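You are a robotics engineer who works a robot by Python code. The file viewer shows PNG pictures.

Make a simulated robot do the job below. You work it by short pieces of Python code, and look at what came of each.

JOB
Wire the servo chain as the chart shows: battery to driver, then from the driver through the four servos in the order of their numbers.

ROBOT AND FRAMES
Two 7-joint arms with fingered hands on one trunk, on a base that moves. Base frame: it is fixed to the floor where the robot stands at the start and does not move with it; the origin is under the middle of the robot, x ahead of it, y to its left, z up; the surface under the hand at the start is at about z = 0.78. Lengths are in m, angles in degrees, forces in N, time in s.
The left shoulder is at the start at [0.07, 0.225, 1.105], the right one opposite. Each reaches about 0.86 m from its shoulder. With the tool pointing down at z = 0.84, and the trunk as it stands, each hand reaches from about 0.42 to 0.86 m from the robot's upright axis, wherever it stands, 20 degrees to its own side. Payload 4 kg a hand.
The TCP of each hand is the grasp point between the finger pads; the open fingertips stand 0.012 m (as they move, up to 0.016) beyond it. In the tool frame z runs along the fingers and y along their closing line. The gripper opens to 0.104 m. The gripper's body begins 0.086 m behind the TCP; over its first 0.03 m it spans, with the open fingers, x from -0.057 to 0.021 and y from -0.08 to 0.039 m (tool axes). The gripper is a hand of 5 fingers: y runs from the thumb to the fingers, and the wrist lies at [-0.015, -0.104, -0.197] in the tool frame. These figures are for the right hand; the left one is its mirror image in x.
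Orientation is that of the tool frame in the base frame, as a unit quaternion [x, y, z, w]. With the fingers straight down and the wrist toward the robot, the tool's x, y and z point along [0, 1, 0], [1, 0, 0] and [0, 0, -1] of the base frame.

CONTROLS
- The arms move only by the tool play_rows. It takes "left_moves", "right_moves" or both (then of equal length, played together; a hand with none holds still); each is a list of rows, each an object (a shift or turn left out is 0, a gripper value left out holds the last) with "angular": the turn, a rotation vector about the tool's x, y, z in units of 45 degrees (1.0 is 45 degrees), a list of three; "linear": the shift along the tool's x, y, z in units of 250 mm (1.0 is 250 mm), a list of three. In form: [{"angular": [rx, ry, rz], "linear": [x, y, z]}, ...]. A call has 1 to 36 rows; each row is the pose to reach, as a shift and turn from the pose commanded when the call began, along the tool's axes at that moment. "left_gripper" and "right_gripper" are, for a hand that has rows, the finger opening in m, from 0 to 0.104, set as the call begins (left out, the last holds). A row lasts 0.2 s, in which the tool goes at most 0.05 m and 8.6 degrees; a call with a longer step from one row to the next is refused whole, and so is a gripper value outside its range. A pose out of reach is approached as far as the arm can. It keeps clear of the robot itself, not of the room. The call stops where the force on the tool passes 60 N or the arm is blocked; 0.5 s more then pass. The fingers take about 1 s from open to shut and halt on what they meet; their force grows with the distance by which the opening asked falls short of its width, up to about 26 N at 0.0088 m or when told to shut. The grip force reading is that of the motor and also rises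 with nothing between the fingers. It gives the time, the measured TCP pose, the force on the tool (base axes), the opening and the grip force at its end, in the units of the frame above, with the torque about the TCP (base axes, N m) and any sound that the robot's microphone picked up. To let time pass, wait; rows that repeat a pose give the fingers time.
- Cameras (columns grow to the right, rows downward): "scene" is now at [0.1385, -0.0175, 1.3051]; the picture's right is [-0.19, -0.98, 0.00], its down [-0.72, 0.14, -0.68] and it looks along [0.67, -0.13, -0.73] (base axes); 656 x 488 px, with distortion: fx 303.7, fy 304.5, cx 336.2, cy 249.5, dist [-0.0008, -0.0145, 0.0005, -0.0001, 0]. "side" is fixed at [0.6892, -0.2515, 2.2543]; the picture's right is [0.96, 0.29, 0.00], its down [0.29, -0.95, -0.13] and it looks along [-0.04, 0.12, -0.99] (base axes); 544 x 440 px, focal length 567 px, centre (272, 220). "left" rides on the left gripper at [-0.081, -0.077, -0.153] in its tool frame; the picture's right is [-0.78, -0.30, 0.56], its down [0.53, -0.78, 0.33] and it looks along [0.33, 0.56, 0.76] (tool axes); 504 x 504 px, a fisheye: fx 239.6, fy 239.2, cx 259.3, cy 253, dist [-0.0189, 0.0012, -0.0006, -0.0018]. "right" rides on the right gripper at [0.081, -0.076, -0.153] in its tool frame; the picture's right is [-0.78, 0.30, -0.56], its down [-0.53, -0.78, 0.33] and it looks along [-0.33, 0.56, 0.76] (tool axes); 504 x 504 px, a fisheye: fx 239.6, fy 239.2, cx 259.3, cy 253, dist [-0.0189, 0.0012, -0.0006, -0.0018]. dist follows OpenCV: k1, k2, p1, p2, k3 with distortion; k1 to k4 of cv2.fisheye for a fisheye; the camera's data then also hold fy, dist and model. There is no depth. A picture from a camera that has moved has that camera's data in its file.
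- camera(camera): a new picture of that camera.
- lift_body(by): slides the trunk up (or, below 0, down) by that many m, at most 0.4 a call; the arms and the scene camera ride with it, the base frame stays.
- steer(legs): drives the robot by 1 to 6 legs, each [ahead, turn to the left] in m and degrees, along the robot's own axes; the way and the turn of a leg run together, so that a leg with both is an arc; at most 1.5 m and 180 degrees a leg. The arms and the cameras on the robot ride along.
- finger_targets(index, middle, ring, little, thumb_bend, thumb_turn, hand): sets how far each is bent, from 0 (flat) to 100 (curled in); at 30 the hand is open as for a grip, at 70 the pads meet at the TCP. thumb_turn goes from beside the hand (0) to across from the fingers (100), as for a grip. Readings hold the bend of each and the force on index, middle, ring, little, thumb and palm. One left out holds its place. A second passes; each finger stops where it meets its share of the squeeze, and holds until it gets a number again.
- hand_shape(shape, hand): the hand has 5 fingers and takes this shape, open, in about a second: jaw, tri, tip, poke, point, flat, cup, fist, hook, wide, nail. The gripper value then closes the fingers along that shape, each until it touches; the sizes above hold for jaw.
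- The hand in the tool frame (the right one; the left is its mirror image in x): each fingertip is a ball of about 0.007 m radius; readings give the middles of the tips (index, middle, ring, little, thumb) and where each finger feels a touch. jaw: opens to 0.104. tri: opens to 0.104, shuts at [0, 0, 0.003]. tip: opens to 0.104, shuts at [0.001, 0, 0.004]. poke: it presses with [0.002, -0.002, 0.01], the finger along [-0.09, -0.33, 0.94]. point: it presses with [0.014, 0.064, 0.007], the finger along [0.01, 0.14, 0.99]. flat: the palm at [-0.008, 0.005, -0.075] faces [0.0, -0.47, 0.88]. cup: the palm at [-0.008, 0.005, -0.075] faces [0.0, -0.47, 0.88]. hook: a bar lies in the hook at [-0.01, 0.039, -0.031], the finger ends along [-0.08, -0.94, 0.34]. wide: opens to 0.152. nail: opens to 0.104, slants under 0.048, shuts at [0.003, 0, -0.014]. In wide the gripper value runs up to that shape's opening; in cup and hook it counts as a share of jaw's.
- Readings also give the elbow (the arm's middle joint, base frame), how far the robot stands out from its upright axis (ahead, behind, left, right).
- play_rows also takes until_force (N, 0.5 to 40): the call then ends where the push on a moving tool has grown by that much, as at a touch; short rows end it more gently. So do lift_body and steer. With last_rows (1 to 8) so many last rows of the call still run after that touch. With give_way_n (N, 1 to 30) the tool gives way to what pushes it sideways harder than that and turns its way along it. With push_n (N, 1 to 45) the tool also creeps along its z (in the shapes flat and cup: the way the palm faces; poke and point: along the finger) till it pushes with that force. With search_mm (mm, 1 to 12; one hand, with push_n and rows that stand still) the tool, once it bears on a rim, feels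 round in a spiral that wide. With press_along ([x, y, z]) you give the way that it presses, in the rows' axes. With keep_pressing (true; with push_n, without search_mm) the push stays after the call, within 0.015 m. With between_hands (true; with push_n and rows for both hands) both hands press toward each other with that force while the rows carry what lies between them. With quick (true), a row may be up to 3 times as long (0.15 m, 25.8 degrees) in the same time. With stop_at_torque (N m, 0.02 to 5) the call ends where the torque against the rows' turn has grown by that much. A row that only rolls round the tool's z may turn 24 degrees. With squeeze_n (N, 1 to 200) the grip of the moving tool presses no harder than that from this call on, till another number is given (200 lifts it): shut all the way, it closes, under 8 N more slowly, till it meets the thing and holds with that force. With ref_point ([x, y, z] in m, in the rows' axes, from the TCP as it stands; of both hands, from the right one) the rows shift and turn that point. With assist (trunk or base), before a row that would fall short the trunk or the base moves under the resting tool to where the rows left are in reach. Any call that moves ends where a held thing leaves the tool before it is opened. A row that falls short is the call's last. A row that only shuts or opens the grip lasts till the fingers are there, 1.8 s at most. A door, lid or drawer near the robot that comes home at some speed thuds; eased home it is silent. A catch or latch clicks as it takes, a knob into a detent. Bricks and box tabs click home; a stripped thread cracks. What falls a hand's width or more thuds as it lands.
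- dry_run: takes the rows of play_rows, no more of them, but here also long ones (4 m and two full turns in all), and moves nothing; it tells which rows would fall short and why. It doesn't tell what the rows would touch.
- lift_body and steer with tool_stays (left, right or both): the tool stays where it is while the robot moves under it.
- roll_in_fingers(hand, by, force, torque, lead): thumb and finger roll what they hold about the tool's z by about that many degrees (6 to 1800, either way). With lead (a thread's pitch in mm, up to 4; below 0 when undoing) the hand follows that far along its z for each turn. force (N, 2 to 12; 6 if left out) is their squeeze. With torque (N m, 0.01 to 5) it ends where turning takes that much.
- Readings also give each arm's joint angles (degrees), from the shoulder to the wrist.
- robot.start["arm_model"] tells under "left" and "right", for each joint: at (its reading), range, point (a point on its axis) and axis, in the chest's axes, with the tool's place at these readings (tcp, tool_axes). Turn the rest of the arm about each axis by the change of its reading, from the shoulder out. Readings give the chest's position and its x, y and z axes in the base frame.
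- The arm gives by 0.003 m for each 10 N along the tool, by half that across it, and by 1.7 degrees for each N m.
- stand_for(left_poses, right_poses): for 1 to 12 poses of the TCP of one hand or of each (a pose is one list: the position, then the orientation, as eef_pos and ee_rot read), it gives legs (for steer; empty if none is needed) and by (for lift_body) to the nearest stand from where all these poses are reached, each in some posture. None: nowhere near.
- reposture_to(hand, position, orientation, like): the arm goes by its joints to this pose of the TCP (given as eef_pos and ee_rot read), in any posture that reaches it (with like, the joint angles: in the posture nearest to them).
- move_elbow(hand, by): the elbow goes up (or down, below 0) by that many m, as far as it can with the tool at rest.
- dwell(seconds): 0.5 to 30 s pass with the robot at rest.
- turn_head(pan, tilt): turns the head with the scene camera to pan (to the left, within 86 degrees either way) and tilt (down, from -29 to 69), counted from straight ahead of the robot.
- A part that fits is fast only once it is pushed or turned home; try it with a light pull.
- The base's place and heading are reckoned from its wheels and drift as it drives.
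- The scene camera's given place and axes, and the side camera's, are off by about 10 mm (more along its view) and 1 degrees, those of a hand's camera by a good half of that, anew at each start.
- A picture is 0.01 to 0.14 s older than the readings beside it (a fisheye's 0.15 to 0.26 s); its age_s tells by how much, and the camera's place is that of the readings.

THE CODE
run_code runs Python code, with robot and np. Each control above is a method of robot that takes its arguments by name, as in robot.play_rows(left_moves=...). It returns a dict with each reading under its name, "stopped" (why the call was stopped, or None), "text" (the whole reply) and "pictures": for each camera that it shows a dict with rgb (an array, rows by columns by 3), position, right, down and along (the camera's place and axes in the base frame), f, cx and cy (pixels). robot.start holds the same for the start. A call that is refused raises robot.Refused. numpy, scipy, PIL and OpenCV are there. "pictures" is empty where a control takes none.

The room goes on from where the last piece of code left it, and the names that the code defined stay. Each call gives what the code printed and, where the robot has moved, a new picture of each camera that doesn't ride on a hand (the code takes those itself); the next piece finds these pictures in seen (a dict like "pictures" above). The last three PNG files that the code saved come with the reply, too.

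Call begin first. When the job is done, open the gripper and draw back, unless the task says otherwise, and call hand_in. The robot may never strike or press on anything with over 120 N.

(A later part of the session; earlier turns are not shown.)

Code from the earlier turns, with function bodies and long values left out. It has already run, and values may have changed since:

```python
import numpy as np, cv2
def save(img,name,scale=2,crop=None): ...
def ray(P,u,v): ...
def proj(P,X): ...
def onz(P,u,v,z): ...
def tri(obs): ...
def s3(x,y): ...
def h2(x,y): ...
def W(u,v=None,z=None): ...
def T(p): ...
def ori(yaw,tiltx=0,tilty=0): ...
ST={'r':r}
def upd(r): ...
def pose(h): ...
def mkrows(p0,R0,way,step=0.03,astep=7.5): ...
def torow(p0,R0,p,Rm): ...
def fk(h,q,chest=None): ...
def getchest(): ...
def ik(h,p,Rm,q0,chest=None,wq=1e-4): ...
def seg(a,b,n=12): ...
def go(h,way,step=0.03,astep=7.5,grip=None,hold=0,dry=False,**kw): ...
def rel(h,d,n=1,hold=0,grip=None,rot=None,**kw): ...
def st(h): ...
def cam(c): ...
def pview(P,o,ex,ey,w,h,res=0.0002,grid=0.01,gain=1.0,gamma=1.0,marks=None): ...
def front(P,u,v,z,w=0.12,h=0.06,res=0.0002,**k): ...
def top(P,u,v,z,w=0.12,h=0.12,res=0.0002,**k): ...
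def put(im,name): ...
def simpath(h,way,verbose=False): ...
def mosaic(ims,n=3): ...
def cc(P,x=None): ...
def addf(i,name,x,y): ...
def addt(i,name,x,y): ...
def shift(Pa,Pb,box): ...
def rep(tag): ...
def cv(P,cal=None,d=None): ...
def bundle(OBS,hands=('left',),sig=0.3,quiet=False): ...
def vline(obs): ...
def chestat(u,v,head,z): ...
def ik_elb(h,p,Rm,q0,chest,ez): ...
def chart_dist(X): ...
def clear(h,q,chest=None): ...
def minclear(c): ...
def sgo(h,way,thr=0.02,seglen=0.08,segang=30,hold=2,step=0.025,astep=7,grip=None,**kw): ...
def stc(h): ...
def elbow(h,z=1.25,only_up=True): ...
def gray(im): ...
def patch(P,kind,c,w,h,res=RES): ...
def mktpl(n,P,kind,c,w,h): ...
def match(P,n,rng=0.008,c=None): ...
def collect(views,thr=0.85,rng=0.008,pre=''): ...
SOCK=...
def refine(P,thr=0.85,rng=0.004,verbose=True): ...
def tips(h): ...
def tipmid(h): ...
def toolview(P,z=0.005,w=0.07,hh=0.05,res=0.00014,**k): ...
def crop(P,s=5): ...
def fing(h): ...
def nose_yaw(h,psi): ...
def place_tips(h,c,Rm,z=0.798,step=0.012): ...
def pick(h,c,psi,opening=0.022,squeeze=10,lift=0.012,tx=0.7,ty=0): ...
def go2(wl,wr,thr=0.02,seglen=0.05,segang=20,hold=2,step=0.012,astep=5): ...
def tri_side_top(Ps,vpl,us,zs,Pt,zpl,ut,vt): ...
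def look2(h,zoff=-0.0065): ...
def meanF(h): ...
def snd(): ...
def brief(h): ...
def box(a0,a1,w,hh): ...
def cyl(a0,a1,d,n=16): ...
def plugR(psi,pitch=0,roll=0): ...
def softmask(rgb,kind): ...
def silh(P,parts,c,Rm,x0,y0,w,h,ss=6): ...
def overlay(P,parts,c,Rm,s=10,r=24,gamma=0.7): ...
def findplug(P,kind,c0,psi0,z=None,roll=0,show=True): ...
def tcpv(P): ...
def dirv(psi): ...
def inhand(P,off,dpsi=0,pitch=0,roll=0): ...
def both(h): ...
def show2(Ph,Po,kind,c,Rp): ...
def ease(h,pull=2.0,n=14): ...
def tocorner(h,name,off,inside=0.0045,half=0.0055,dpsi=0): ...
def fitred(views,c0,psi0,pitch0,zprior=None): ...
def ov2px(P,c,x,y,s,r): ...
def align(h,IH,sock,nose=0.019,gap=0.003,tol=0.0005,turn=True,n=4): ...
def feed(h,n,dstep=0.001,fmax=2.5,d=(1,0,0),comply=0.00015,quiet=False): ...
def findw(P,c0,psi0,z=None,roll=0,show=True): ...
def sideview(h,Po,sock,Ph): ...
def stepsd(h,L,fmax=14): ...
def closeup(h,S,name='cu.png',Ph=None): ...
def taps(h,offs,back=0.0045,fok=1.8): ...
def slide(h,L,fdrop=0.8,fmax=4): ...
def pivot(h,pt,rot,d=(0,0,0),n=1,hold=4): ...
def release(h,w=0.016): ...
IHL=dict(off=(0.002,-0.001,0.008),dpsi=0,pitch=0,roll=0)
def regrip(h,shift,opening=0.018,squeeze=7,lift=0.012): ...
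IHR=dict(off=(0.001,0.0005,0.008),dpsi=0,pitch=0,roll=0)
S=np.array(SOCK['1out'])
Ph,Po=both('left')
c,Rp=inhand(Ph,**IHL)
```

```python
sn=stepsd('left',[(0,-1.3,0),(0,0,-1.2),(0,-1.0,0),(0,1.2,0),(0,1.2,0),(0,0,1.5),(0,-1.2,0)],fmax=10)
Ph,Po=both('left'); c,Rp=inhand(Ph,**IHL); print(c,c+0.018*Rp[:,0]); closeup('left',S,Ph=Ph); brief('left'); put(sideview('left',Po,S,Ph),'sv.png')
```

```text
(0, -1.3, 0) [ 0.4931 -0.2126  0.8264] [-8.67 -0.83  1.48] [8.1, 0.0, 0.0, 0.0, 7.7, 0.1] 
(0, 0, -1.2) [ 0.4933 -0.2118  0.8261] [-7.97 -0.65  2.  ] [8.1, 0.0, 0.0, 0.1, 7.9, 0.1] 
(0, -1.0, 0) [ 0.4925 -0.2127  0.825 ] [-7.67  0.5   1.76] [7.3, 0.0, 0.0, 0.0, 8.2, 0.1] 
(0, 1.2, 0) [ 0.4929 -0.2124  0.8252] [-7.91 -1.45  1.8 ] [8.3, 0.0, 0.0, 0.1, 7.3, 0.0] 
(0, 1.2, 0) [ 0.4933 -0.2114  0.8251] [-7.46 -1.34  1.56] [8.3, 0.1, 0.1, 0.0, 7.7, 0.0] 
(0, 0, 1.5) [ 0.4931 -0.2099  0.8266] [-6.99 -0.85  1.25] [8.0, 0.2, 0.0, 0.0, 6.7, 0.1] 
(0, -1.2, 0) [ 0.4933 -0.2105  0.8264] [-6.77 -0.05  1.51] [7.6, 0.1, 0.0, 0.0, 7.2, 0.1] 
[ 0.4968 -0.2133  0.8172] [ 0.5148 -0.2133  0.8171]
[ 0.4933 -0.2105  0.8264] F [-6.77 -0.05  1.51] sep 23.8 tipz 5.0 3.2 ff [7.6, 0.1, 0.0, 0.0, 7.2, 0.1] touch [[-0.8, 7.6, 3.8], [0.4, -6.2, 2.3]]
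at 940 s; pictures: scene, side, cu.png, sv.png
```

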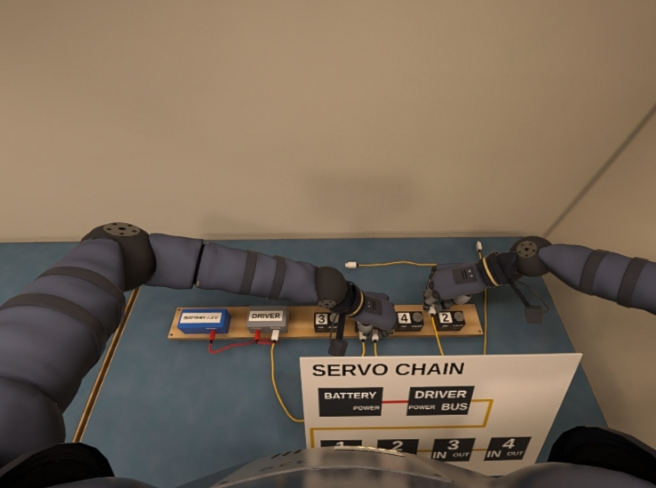

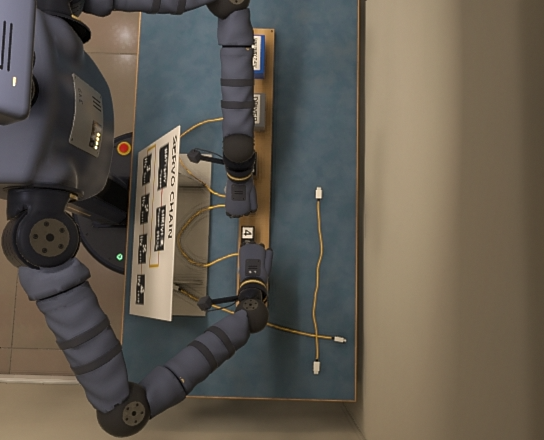

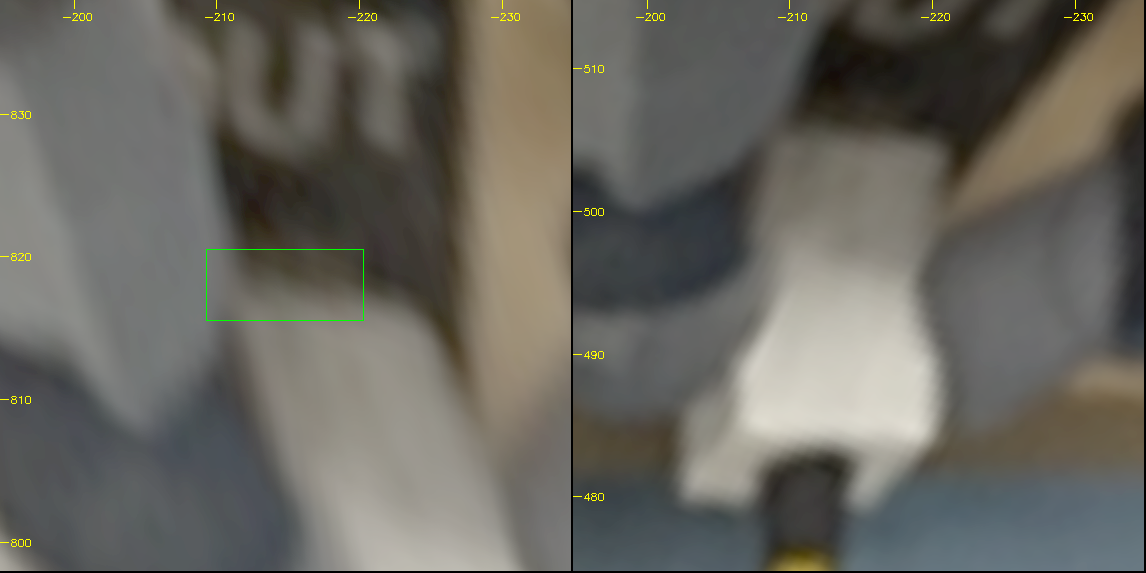

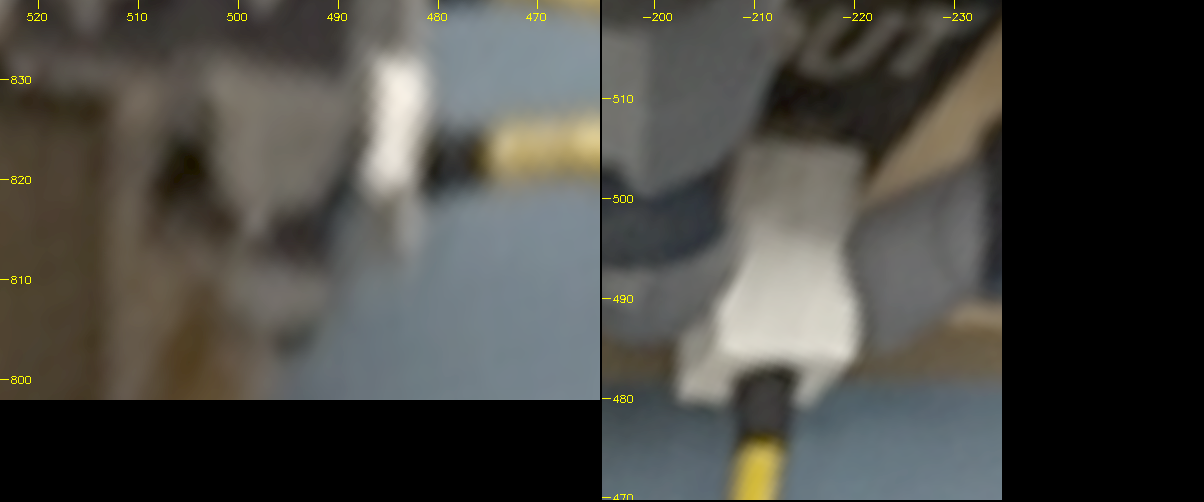

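```python
sn=stepsd('left',[(0,0,-1.2),(0.8,-0.6,-0.6),(0.8,0,0),(0,1.2,0),(0,-1.2,0),(0.8,0,-0.5),(0,-1,0),(0,1,0)],fmax=10)
Ph,Po=both('left'); c,Rp=inhand(Ph,**IHL); print(c,c+0.018*Rp[:,0]); closeup('left',S,Ph=Ph); brief('left'); put(sideview('left',Po,S,Ph),'sv.png')
```

```text
(0, 0, -1.2) [ 0.4941 -0.2122  0.826 ] [-7.4  -0.69  1.65] [8.1, 0.0, 0.0, 0.1, 7.3, 0.1] 
(0.8, -0.6, -0.6) [ 0.4943 -0.2131  0.8251] [-7.12 -0.16  2.02] [7.8, 0.1, 0.0, 0.0, 7.6, 0.1] 
(0.8, 0, 0) [ 0.4948 -0.2133  0.8256] [-7.59 -0.92  1.62] [7.4, 0.0, 0.0, 0.1, 7.4, 0.0] 
(0, 1.2, 0) [ 0.4944 -0.2127  0.8253] [-7.52 -1.04  1.86] [8.0, 0.0, 0.1, 0.0, 7.2, 0.1] 
(0, -1.2, 0) [ 0.4946 -0.2132  0.8252] [-7.87  0.38  1.99] [6.7, 0.1, 0.0, 0.0, 7.7, 0.0] 
(0.8, 0, -0.5) [ 0.4955 -0.2134  0.8242] [-8.2   0.15  2.1 ] [7.1, 0.0, 0.1, 0.0, 7.4, 0.0] 
(0, -1, 0) [ 0.4957 -0.2137  0.8239] [-7.96  0.54  1.52] [6.5, 0.0, 0.1, 0.0, 7.5, 0.1] 
(0, 1, 0) [ 0.4957 -0.2135  0.8239] [-7.27  0.51  1.94] [6.7, 0.1, 0.0, 0.1, 7.4, 0.0] 
[ 0.498  -0.2147  0.8154] [ 0.516  -0.2146  0.8153]
[ 0.4957 -0.2135  0.8239] F [-7.27  0.51  1.94] sep 24.2 tipz 4.6 3.1 ff [6.7, 0.1, 0.0, 0.1, 7.4, 0.0] touch [[-0.5, 8.0, 5.3], [-0.6, -6.2, 3.0]]
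at 947 s; pictures: scene, side, cu.png, sv.png
```

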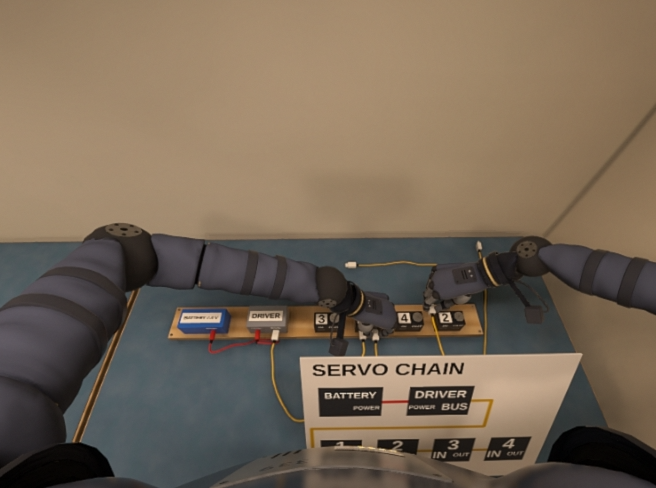

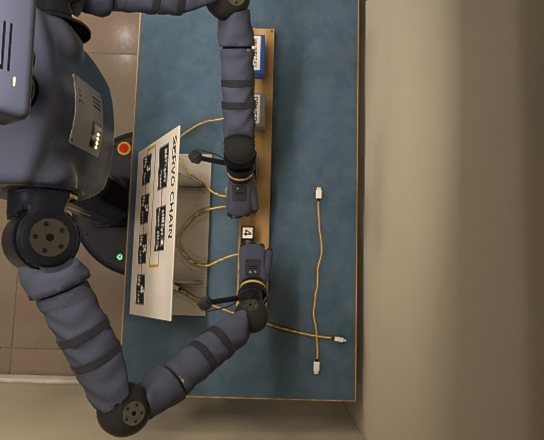

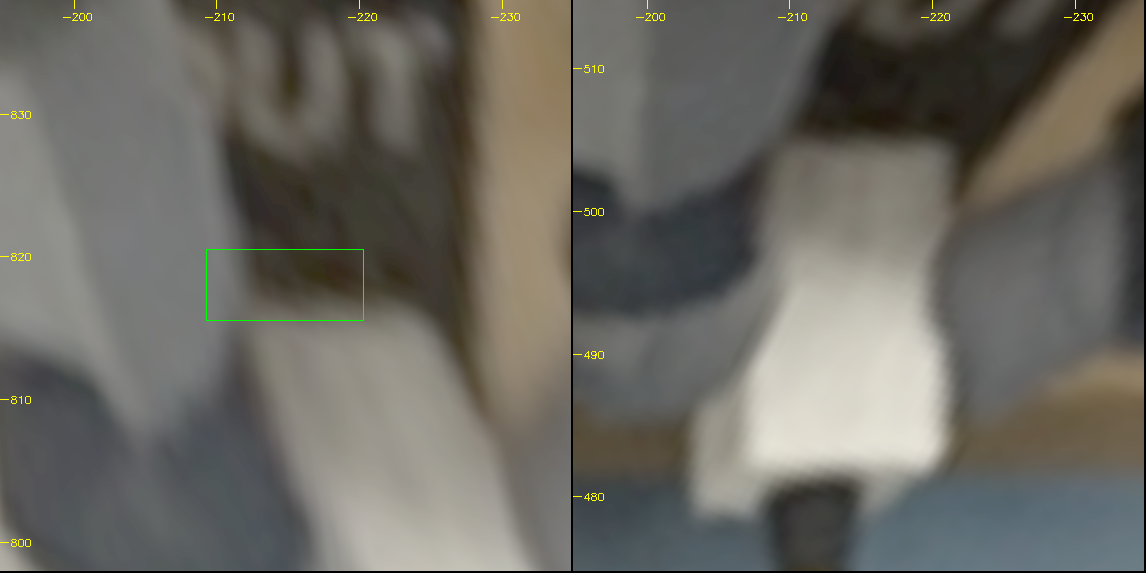

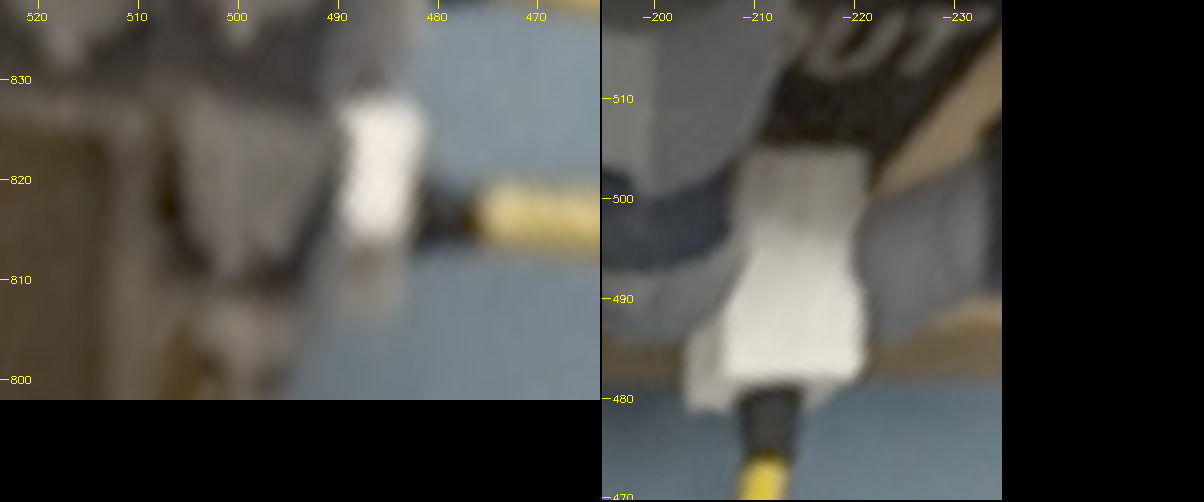

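```python
r=rel('left',[0,0,0.001],n=1,hold=4,grip=0.0,squeeze_n=10); brief('left')
sn=bool(snd()) or stepsd('left',[(0.8,0,0),(0.8,0,0),(0,1,0),(0,-1,0),(0.8,0,0),(0,-1,0),(0,1,0),(0.8,0,0)],fmax=11.5)
Ph,Po=both('left'); c,Rp=inhand(Ph,**IHL); print(c,c+0.018*Rp[:,0]); closeup('left',S,Ph=Ph); brief('left'); put(sideview('left',Po,S,Ph),'sv.png')
```

```text
[ 0.4956 -0.2132  0.8244] F [-7.01  0.15  1.32] sep 23.3 tipz 4.5 2.8 ff [10.3, 0.0, 0.0, 0.0, 10.1, 0.0] touch [[-1.2, 8.4, 4.3], [-0.6, -6.2, 2.8]] 
(0.8, 0, 0) [ 0.4964 -0.2122  0.8261] [-8.57 -0.22  1.18] [10.4, 0.0, 0.1, 0.0, 10.2, 0.0] 
(0.8, 0, 0) [ 0.4979 -0.212   0.8251] [-8.   -0.1   0.99] [10.6, 0.0, 0.0, 0.0, 9.9, 0.1] ['heard: snap']
[ 0.5006 -0.2139  0.8166] [ 0.5186 -0.2139  0.8165]
[ 0.4979 -0.212   0.8251] F [-8.   -0.1   0.99] sep 23.3 tipz 4.5 2.8 ff [10.6, 0.0, 0.0, 0.0, 9.9, 0.1] touch [[-1.3, 7.9, 3.9], [0.2, -5.9, 3.8]] ['heard: snap']
at 950 s; pictures: scene, side, cu.png, sv.png
```

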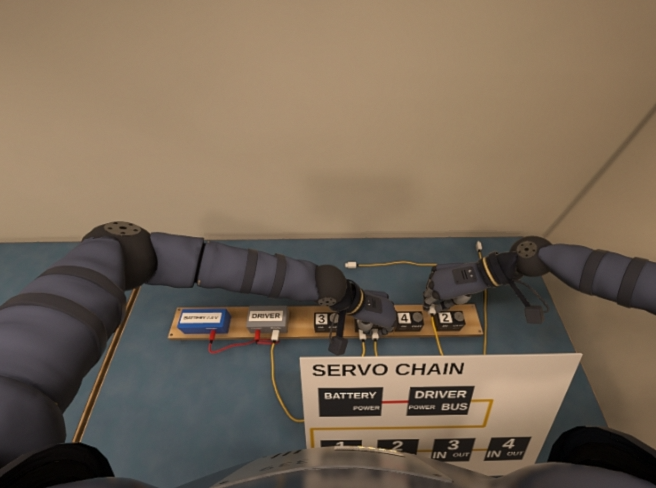

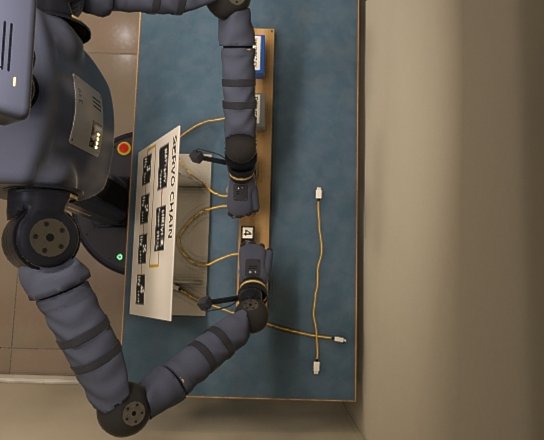

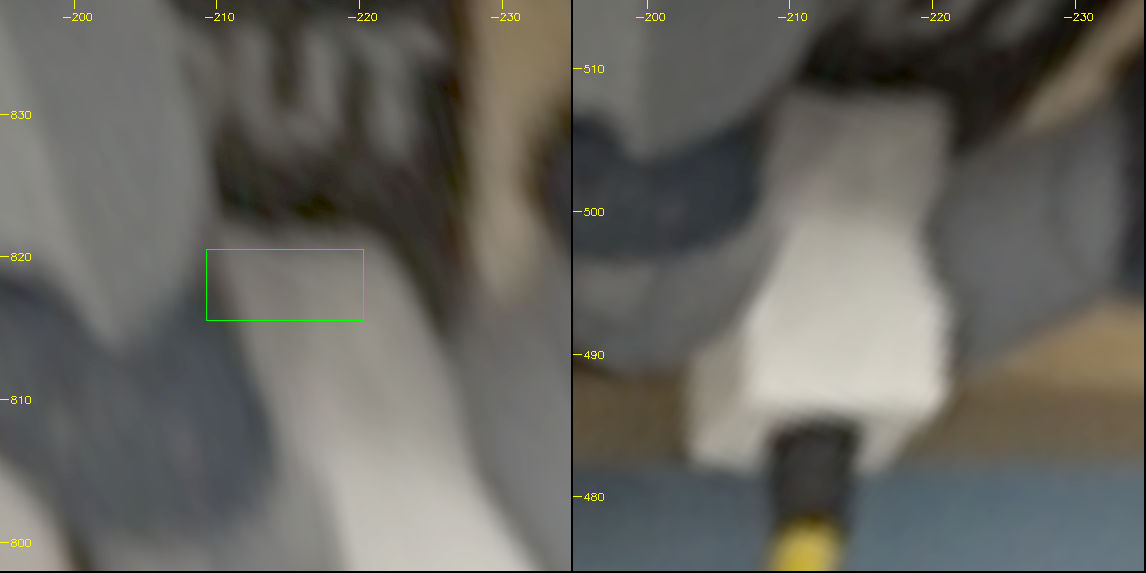

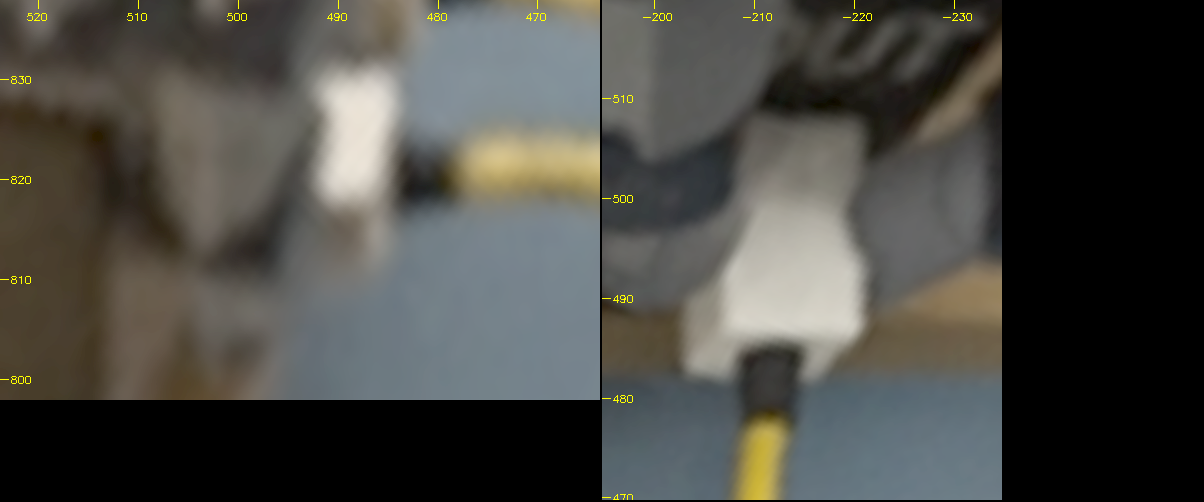

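```python
ease('left')
if abs(meanF('left')[0])<1.5: release('left',0.013)
Ph,Po=both('left'); put(top(Ph,0.495,-0.20,0.8225,0.08,0.05,0.00012,gamma=0.7),'a.png'); st('left')
```

```text
[ 0.4962 -0.2115  0.8244] F [3.27 0.45 0.38] sep 23.7 tipz 4.5 1.7 ff [9.3, 0.0, 0.1, 0.0, 10.1, 0.0] touch [[0.1, 6.8, 3.9], [1.3, -5.4, 3.6]] 
[ 0.4981 -0.2124  0.8241] F [-1.17 -0.08 -0.46] sep 23.6 tipz 4.5 2.7 ff [10.1, 0.0, 0.2, 0.1, 9.7, 0.1] touch [[-0.7, 8.1, 4.0], [0.0, -5.6, 3.2]] 
[ 0.4964 -0.2117  0.8257] F [-0.92 -0.42 -0.07] sep 28.7 tipz 4.9 3.0 ff [0.0, 0.0, 0.1, 0.0, 1.2, 0.0] touch [None, [0.1, -17.7, 2.4]] 
[ 0.4978 -0.2121  0.8372] F [-0.35  0.28  0.04] sep 28.0 tipz 4.1 2.5 ff [0.0, 0.0, 0.1, 0.0, 0.1, 0.0] touch [None, None] 
[ 0.5244 -0.2116  0.8671] F [ 0.63 -0.47  0.48] sep 27.0 tipz 4.3 2.1 ff [0.0, 0.0, 0.1, 0.0, 0.0, 0.0] touch [None, None] 
left t 960.0 uvz [ 0.5244 -0.2116  0.8671] yaw -89.9 zax [-0.002  0.    -1.   ] F [ 0.6 -0.6 -0.8] w 0.0152 gf 0.1 q [71.0, 15.0, -110.0, 94.0, 73.0, -31.0, -7.0] elb [0.501 0.173 1.191]
at 960 s; pictures: scene, side, a.png
```

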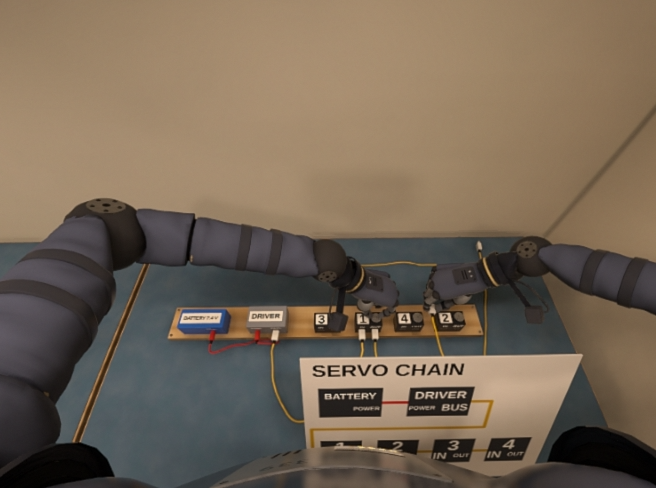

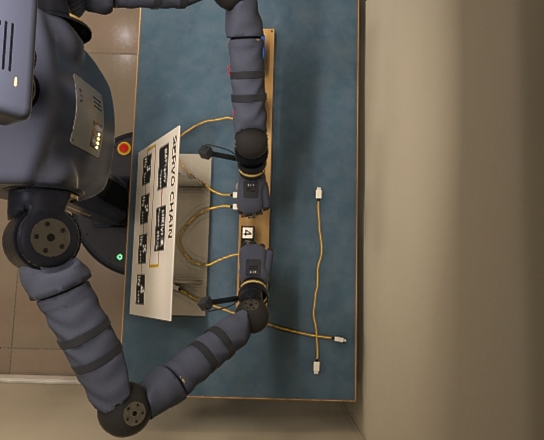

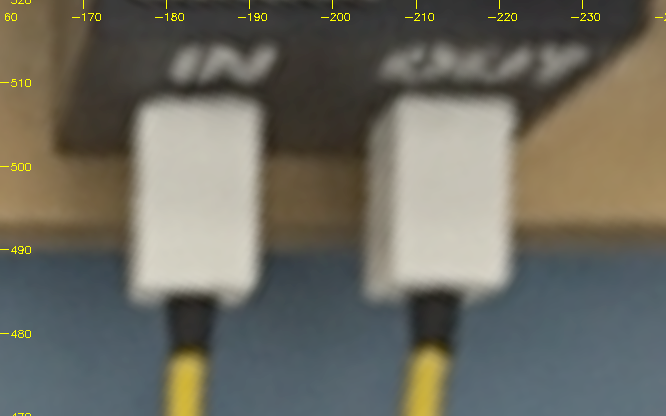

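```python
S=np.array(SOCK['2in']); print(S)
ok=sgo('right',(W(0.525,-0.3747,0.868),ori(90,0,0)),thr=0.012,step=0.012,astep=4); print(ok); st('right')
ok=sgo('left',(W(0.535,-0.258,0.874),ori(-90,-10,0)),thr=0.012,step=0.015); print(ok); st('left')
ok=sgo('right',(W(0.491,-0.3747,0.855),ori(90,0,0)),thr=0.008,step=0.008); print(ok); st('right')
print(clear('right',ST['r']['right_joint angles'])); brief('right')
Ph,Po=both('right'); c,Rp=inhand(Ph,**IHR); print(c); show2(Ph,Po,'whitefull',c,Rp)
put(mosaic([Ph['rgb'],Po['rgb']],2),'a.png')
```

```text
[ 0.5088 -0.3747  0.818 ]
True
right t 961.3 uvz [ 0.5275 -0.3739  0.8681] yaw 90.0 zax [ 0.003  0.006 -1.   ] F [-1.1 -0.3 -0.4] w 0.0081 gf 7.3 q [60.0, 68.0, -96.0, 102.0, 112.0, -42.0, -77.0] elb [ 0.331 -0.644  1.226]
True
left t 962.7 uvz [ 0.535  -0.258   0.8742] yaw -89.8 zax [-0.003 -0.174 -0.985] F [0.2 0.8 0.3] w 0.0152 gf 0.2 q [68.0, 12.0, -108.0, 88.0, 81.0, -22.0, -17.0] elb [0.498 0.161 1.174]
True
right t 964.4 uvz [ 0.4901 -0.3755  0.8554] yaw 90.0 zax [-0.009 -0.005 -1.   ] F [ 0.2 -0.1 -0.5] w 0.0076 gf 6.7 q [56.0, 71.0, -97.0, 107.0, 109.0, -38.0, -75.0] elb [ 0.316 -0.648  1.23 ]
{'up': (0.181, 0.076), 'fore': (0.05, 0.086), 'wrist': (0.075, 0.253), 'cam': (0.011, 0.296)}
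[ 0.4901 -0.3755  0.8554] F [-0.28  0.01  0.18] sep 23.8 tipz 3.8 3.1 ff [7.1, 0.1, 0.0, 0.0, 7.1, 0.0] touch [[1.2, 5.6, 4.0], [0.6, -8.5, 2.7]] 
[ 0.4903 -0.376   0.8473]
at 964 s; pictures: scene, side, fit.png, a.png
```

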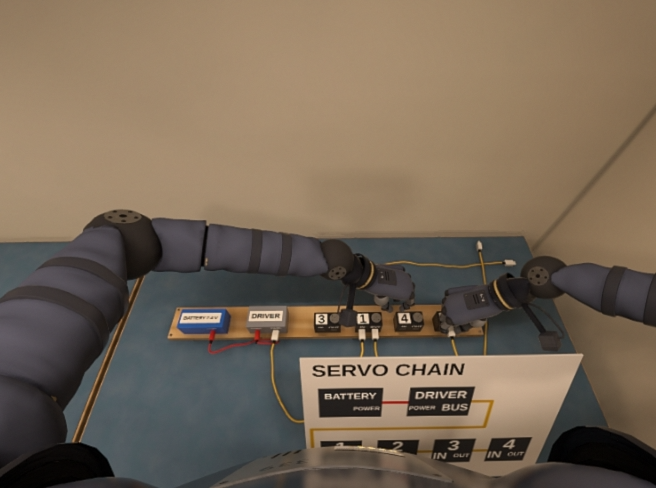

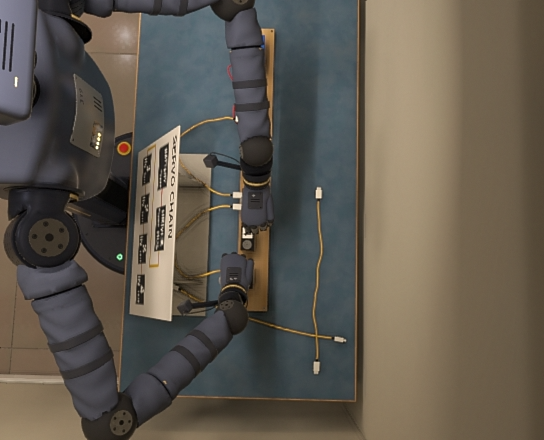

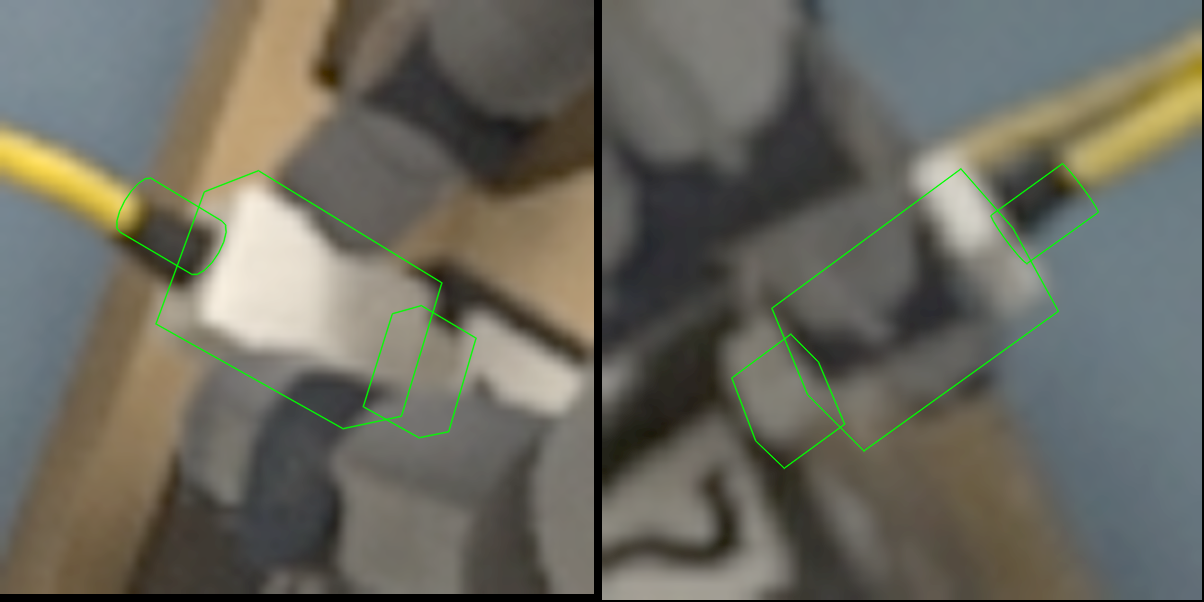

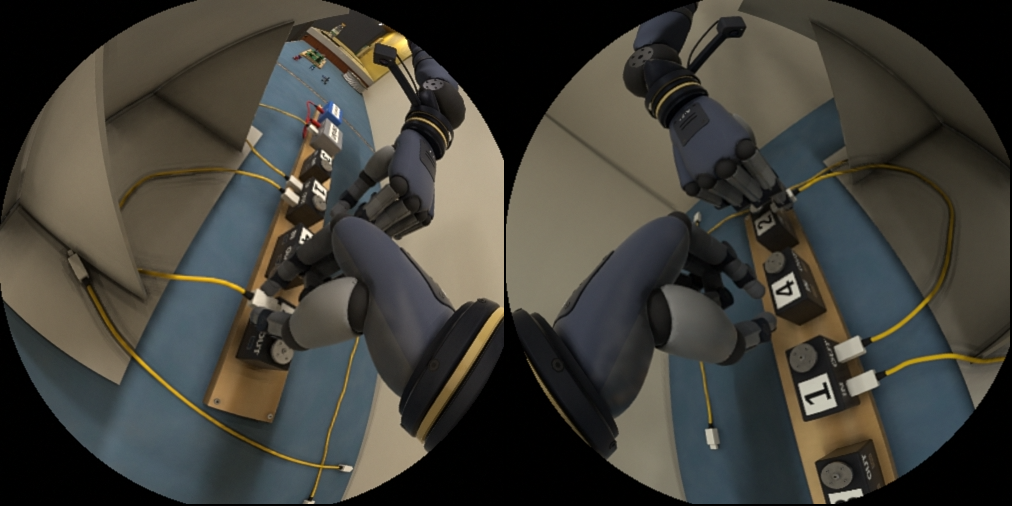

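```python
IHR=dict(off=(0.0012,-0.0011,0.0073),dpsi=1,pitch=0,roll=0)
r=rel('right',[-0.006,0.001,-0.007],n=3,hold=1,until_force=3); brief('right')
r=rel('right',[0,0,-0.022],n=6,hold=3,until_force=2.5); brief('right')
P=align('right',IHR,S,nose=0.018,gap=0.003)
Ph,Po=both('right'); c,Rp=inhand(Ph,**IHR); print(c); show2(Ph,Po,'whitefull',c,Rp); closeup('right',S,Ph=Ph); brief('right')
```

```text
[ 0.4839 -0.3739  0.8485] F None sep 23.8 tipz 3.8 3.1 ff [7.1, 0.0, 0.1, 0.0, 7.2, 0.0] touch [[0.9, 6.2, 3.4], [-0.4, -7.3, 3.1]] 
[ 0.4846 -0.3743  0.8261] F [ 0.11  0.04 -0.24] sep 23.8 tipz 3.8 3.1 ff [6.8, 0.1, 0.1, 0.0, 7.0, 0.1] touch [[0.4, 6.8, 3.9], [-0.2, -8.0, 3.1]] 
nose [ 0.5054 -0.3744  0.8182] err [ 0.5 -0.5 -0. ] turn [0.2 0.5 0.5]
[ 0.487  -0.3757  0.8182]
[ 0.4865 -0.3734  0.8253] F [-0.3   0.26 -0.17] sep 23.2 tipz 3.8 3.0 ff [6.7, 0.1, 0.0, 0.0, 6.8, 0.0] touch [[0.7, 6.8, 4.4], [0.4, -7.1, 2.5]]
at 971 s; pictures: scene, side, fit.png, cu.png
```

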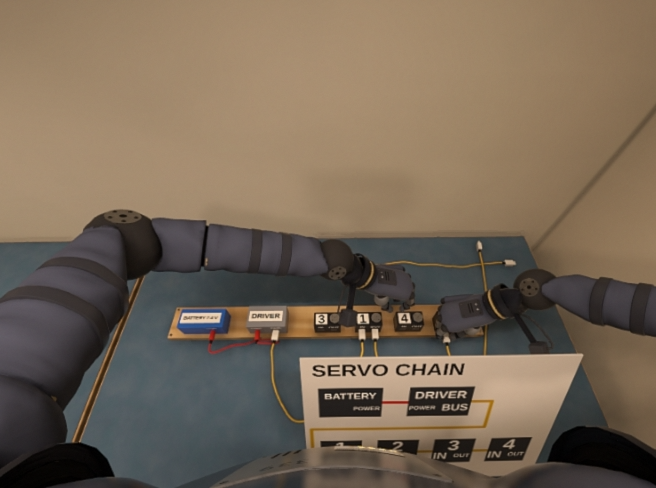

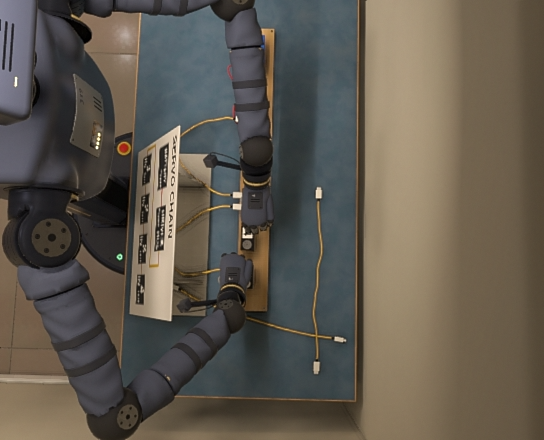

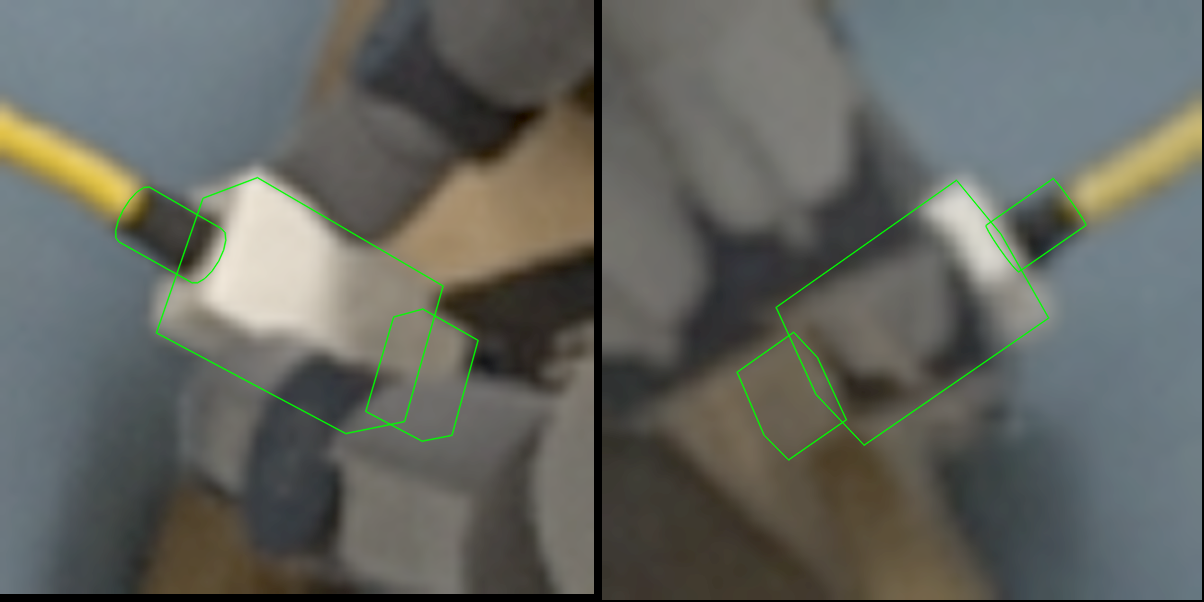

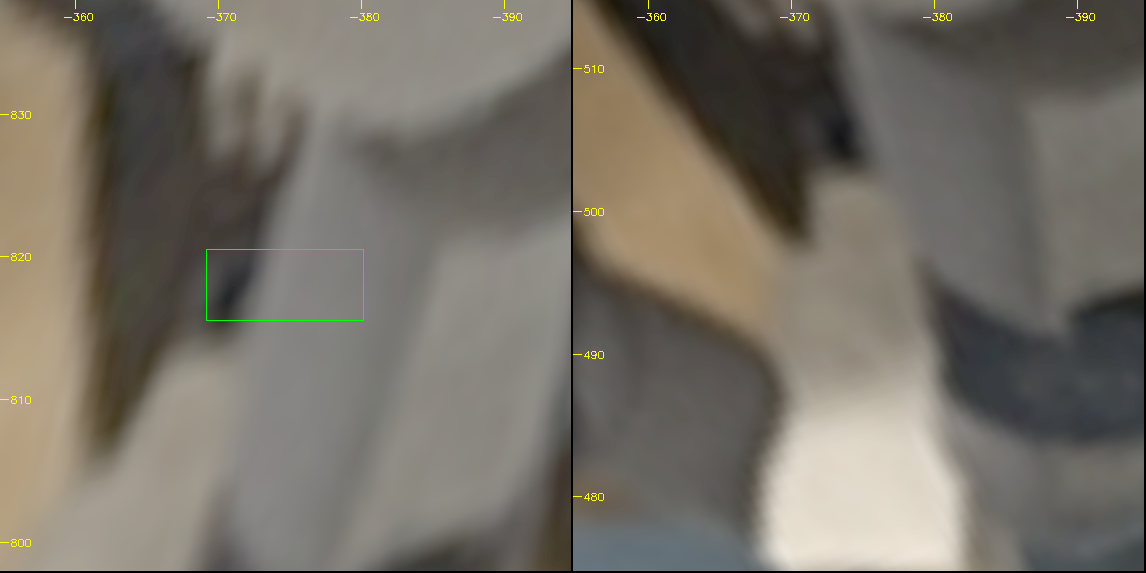

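```python
sn=stepsd('right',[(1,0.3,0)]+[(1,0,0)]*9,fmax=1.8)
Ph,Po=both('right'); c,Rp=inhand(Ph,**IHR); print(c,c+0.018*Rp[:,0]); closeup('right',S,Ph=Ph); brief('right')
```

```text
(1, 0.3, 0) [ 0.4879 -0.3745  0.8258] [-0.25 -0.18 -0.58] [6.7, 0.0, 0.1, 0.0, 6.9, 0.1] 
(1, 0, 0) [ 0.4886 -0.3738  0.8255] [-0.25  0.15  0.12] [6.8, 0.0, 0.1, 0.0, 6.8, 0.0] 
(1, 0, 0) [ 0.4911 -0.3732  0.8245] [-0.48 -0.03 -0.44] [7.1, 0.0, 0.0, 0.1, 7.0, 0.1] 
(1, 0, 0) [ 0.4908 -0.3741  0.8239] [-1.06 -0.59  0.22] [6.5, 0.0, 0.0, 0.0, 7.1, 0.0] 
(1, 0, 0) [ 0.4912 -0.374   0.826 ] [-1.37 -0.54 -0.35] [6.3, 0.0, 0.0, 0.1, 7.4, 0.0] 
(1, 0, 0) [ 0.4916 -0.3741  0.8259] [-1.96 -0.43  0.07] [6.7, 0.2, 0.0, 0.1, 7.3, 0.0] 
[ 0.4937 -0.3745  0.819 ] [ 0.5117 -0.3745  0.819 ]
[ 0.4916 -0.3741  0.8259] F [-1.96 -0.43  0.07] sep 23.5 tipz 4.4 2.5 ff [6.7, 0.2, 0.0, 0.1, 7.3, 0.0] touch [[1.2, 7.6, 3.8], [1.2, -6.8, 3.2]]
at 977 s; pictures: scene, side, cu.png
```

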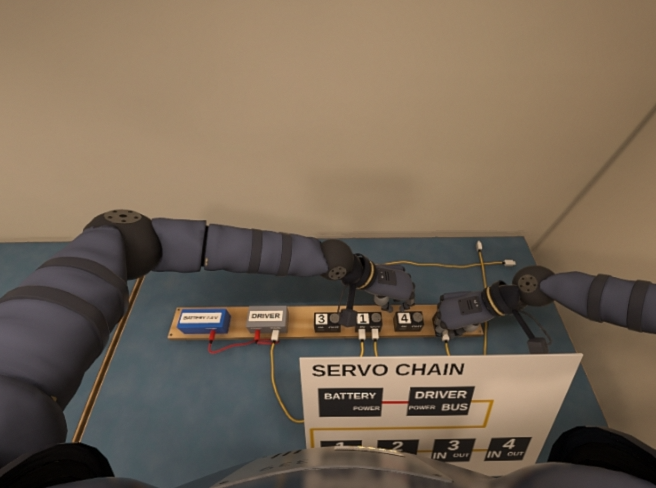

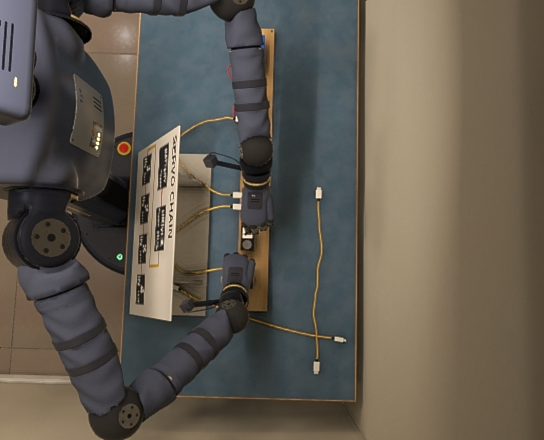

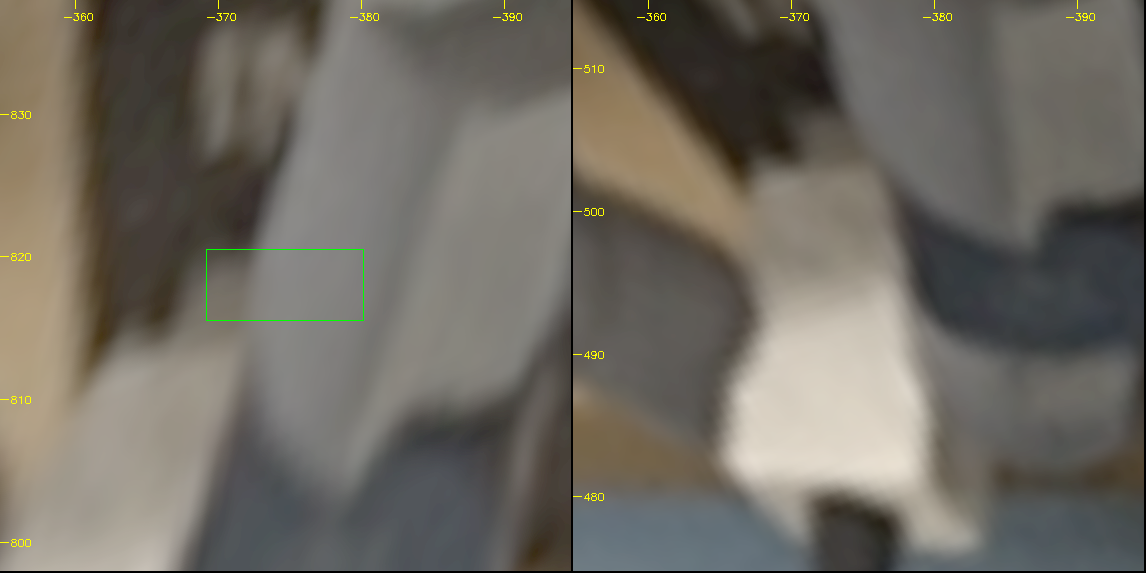

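```python
sn=stepsd('right',[(0.5,-1,0),(1,-0.5,-0.3),(1,0,-0.3),(1,0,-0.2),(1,0,0)],fmax=4.6)
Ph,Po=both('right'); c,Rp=inhand(Ph,**IHR); print(c,c+0.018*Rp[:,0]); closeup('right',S,Ph=Ph); brief('right'); put(sideview('right',Po,S,Ph),'sv.png')
```

```text
(0.5, -1, 0) [ 0.4925 -0.3727  0.8264] [-2.77  0.1   0.31] [7.0, 0.1, 0.1, 0.0, 7.5, 0.0] 
(1, -0.5, -0.3) [ 0.4926 -0.3732  0.8265] [-3.1   0.61  0.4 ] [7.5, 0.0, 0.0, 0.1, 7.3, 0.0] 
(1, 0, -0.3) [ 0.4926 -0.3742  0.8249] [-3.63 -0.51  0.73] [7.2, 0.1, 0.1, 0.1, 7.7, 0.0] 
(1, 0, -0.2) [ 0.4941 -0.3737  0.8253] [-5.22  0.42  1.03] [7.7, 0.1, 0.0, 0.1, 7.8, 0.1] 
[ 0.4952 -0.3745  0.8177] [ 0.5132 -0.3745  0.8176]
[ 0.4941 -0.3737  0.8253] F [-5.22  0.42  1.03] sep 23.8 tipz 4.4 2.4 ff [7.7, 0.1, 0.0, 0.1, 7.8, 0.1] touch [[1.4, 7.2, 3.9], [1.9, -6.2, 2.8]]
at 980 s; pictures: scene, side, cu.png, sv.png
```

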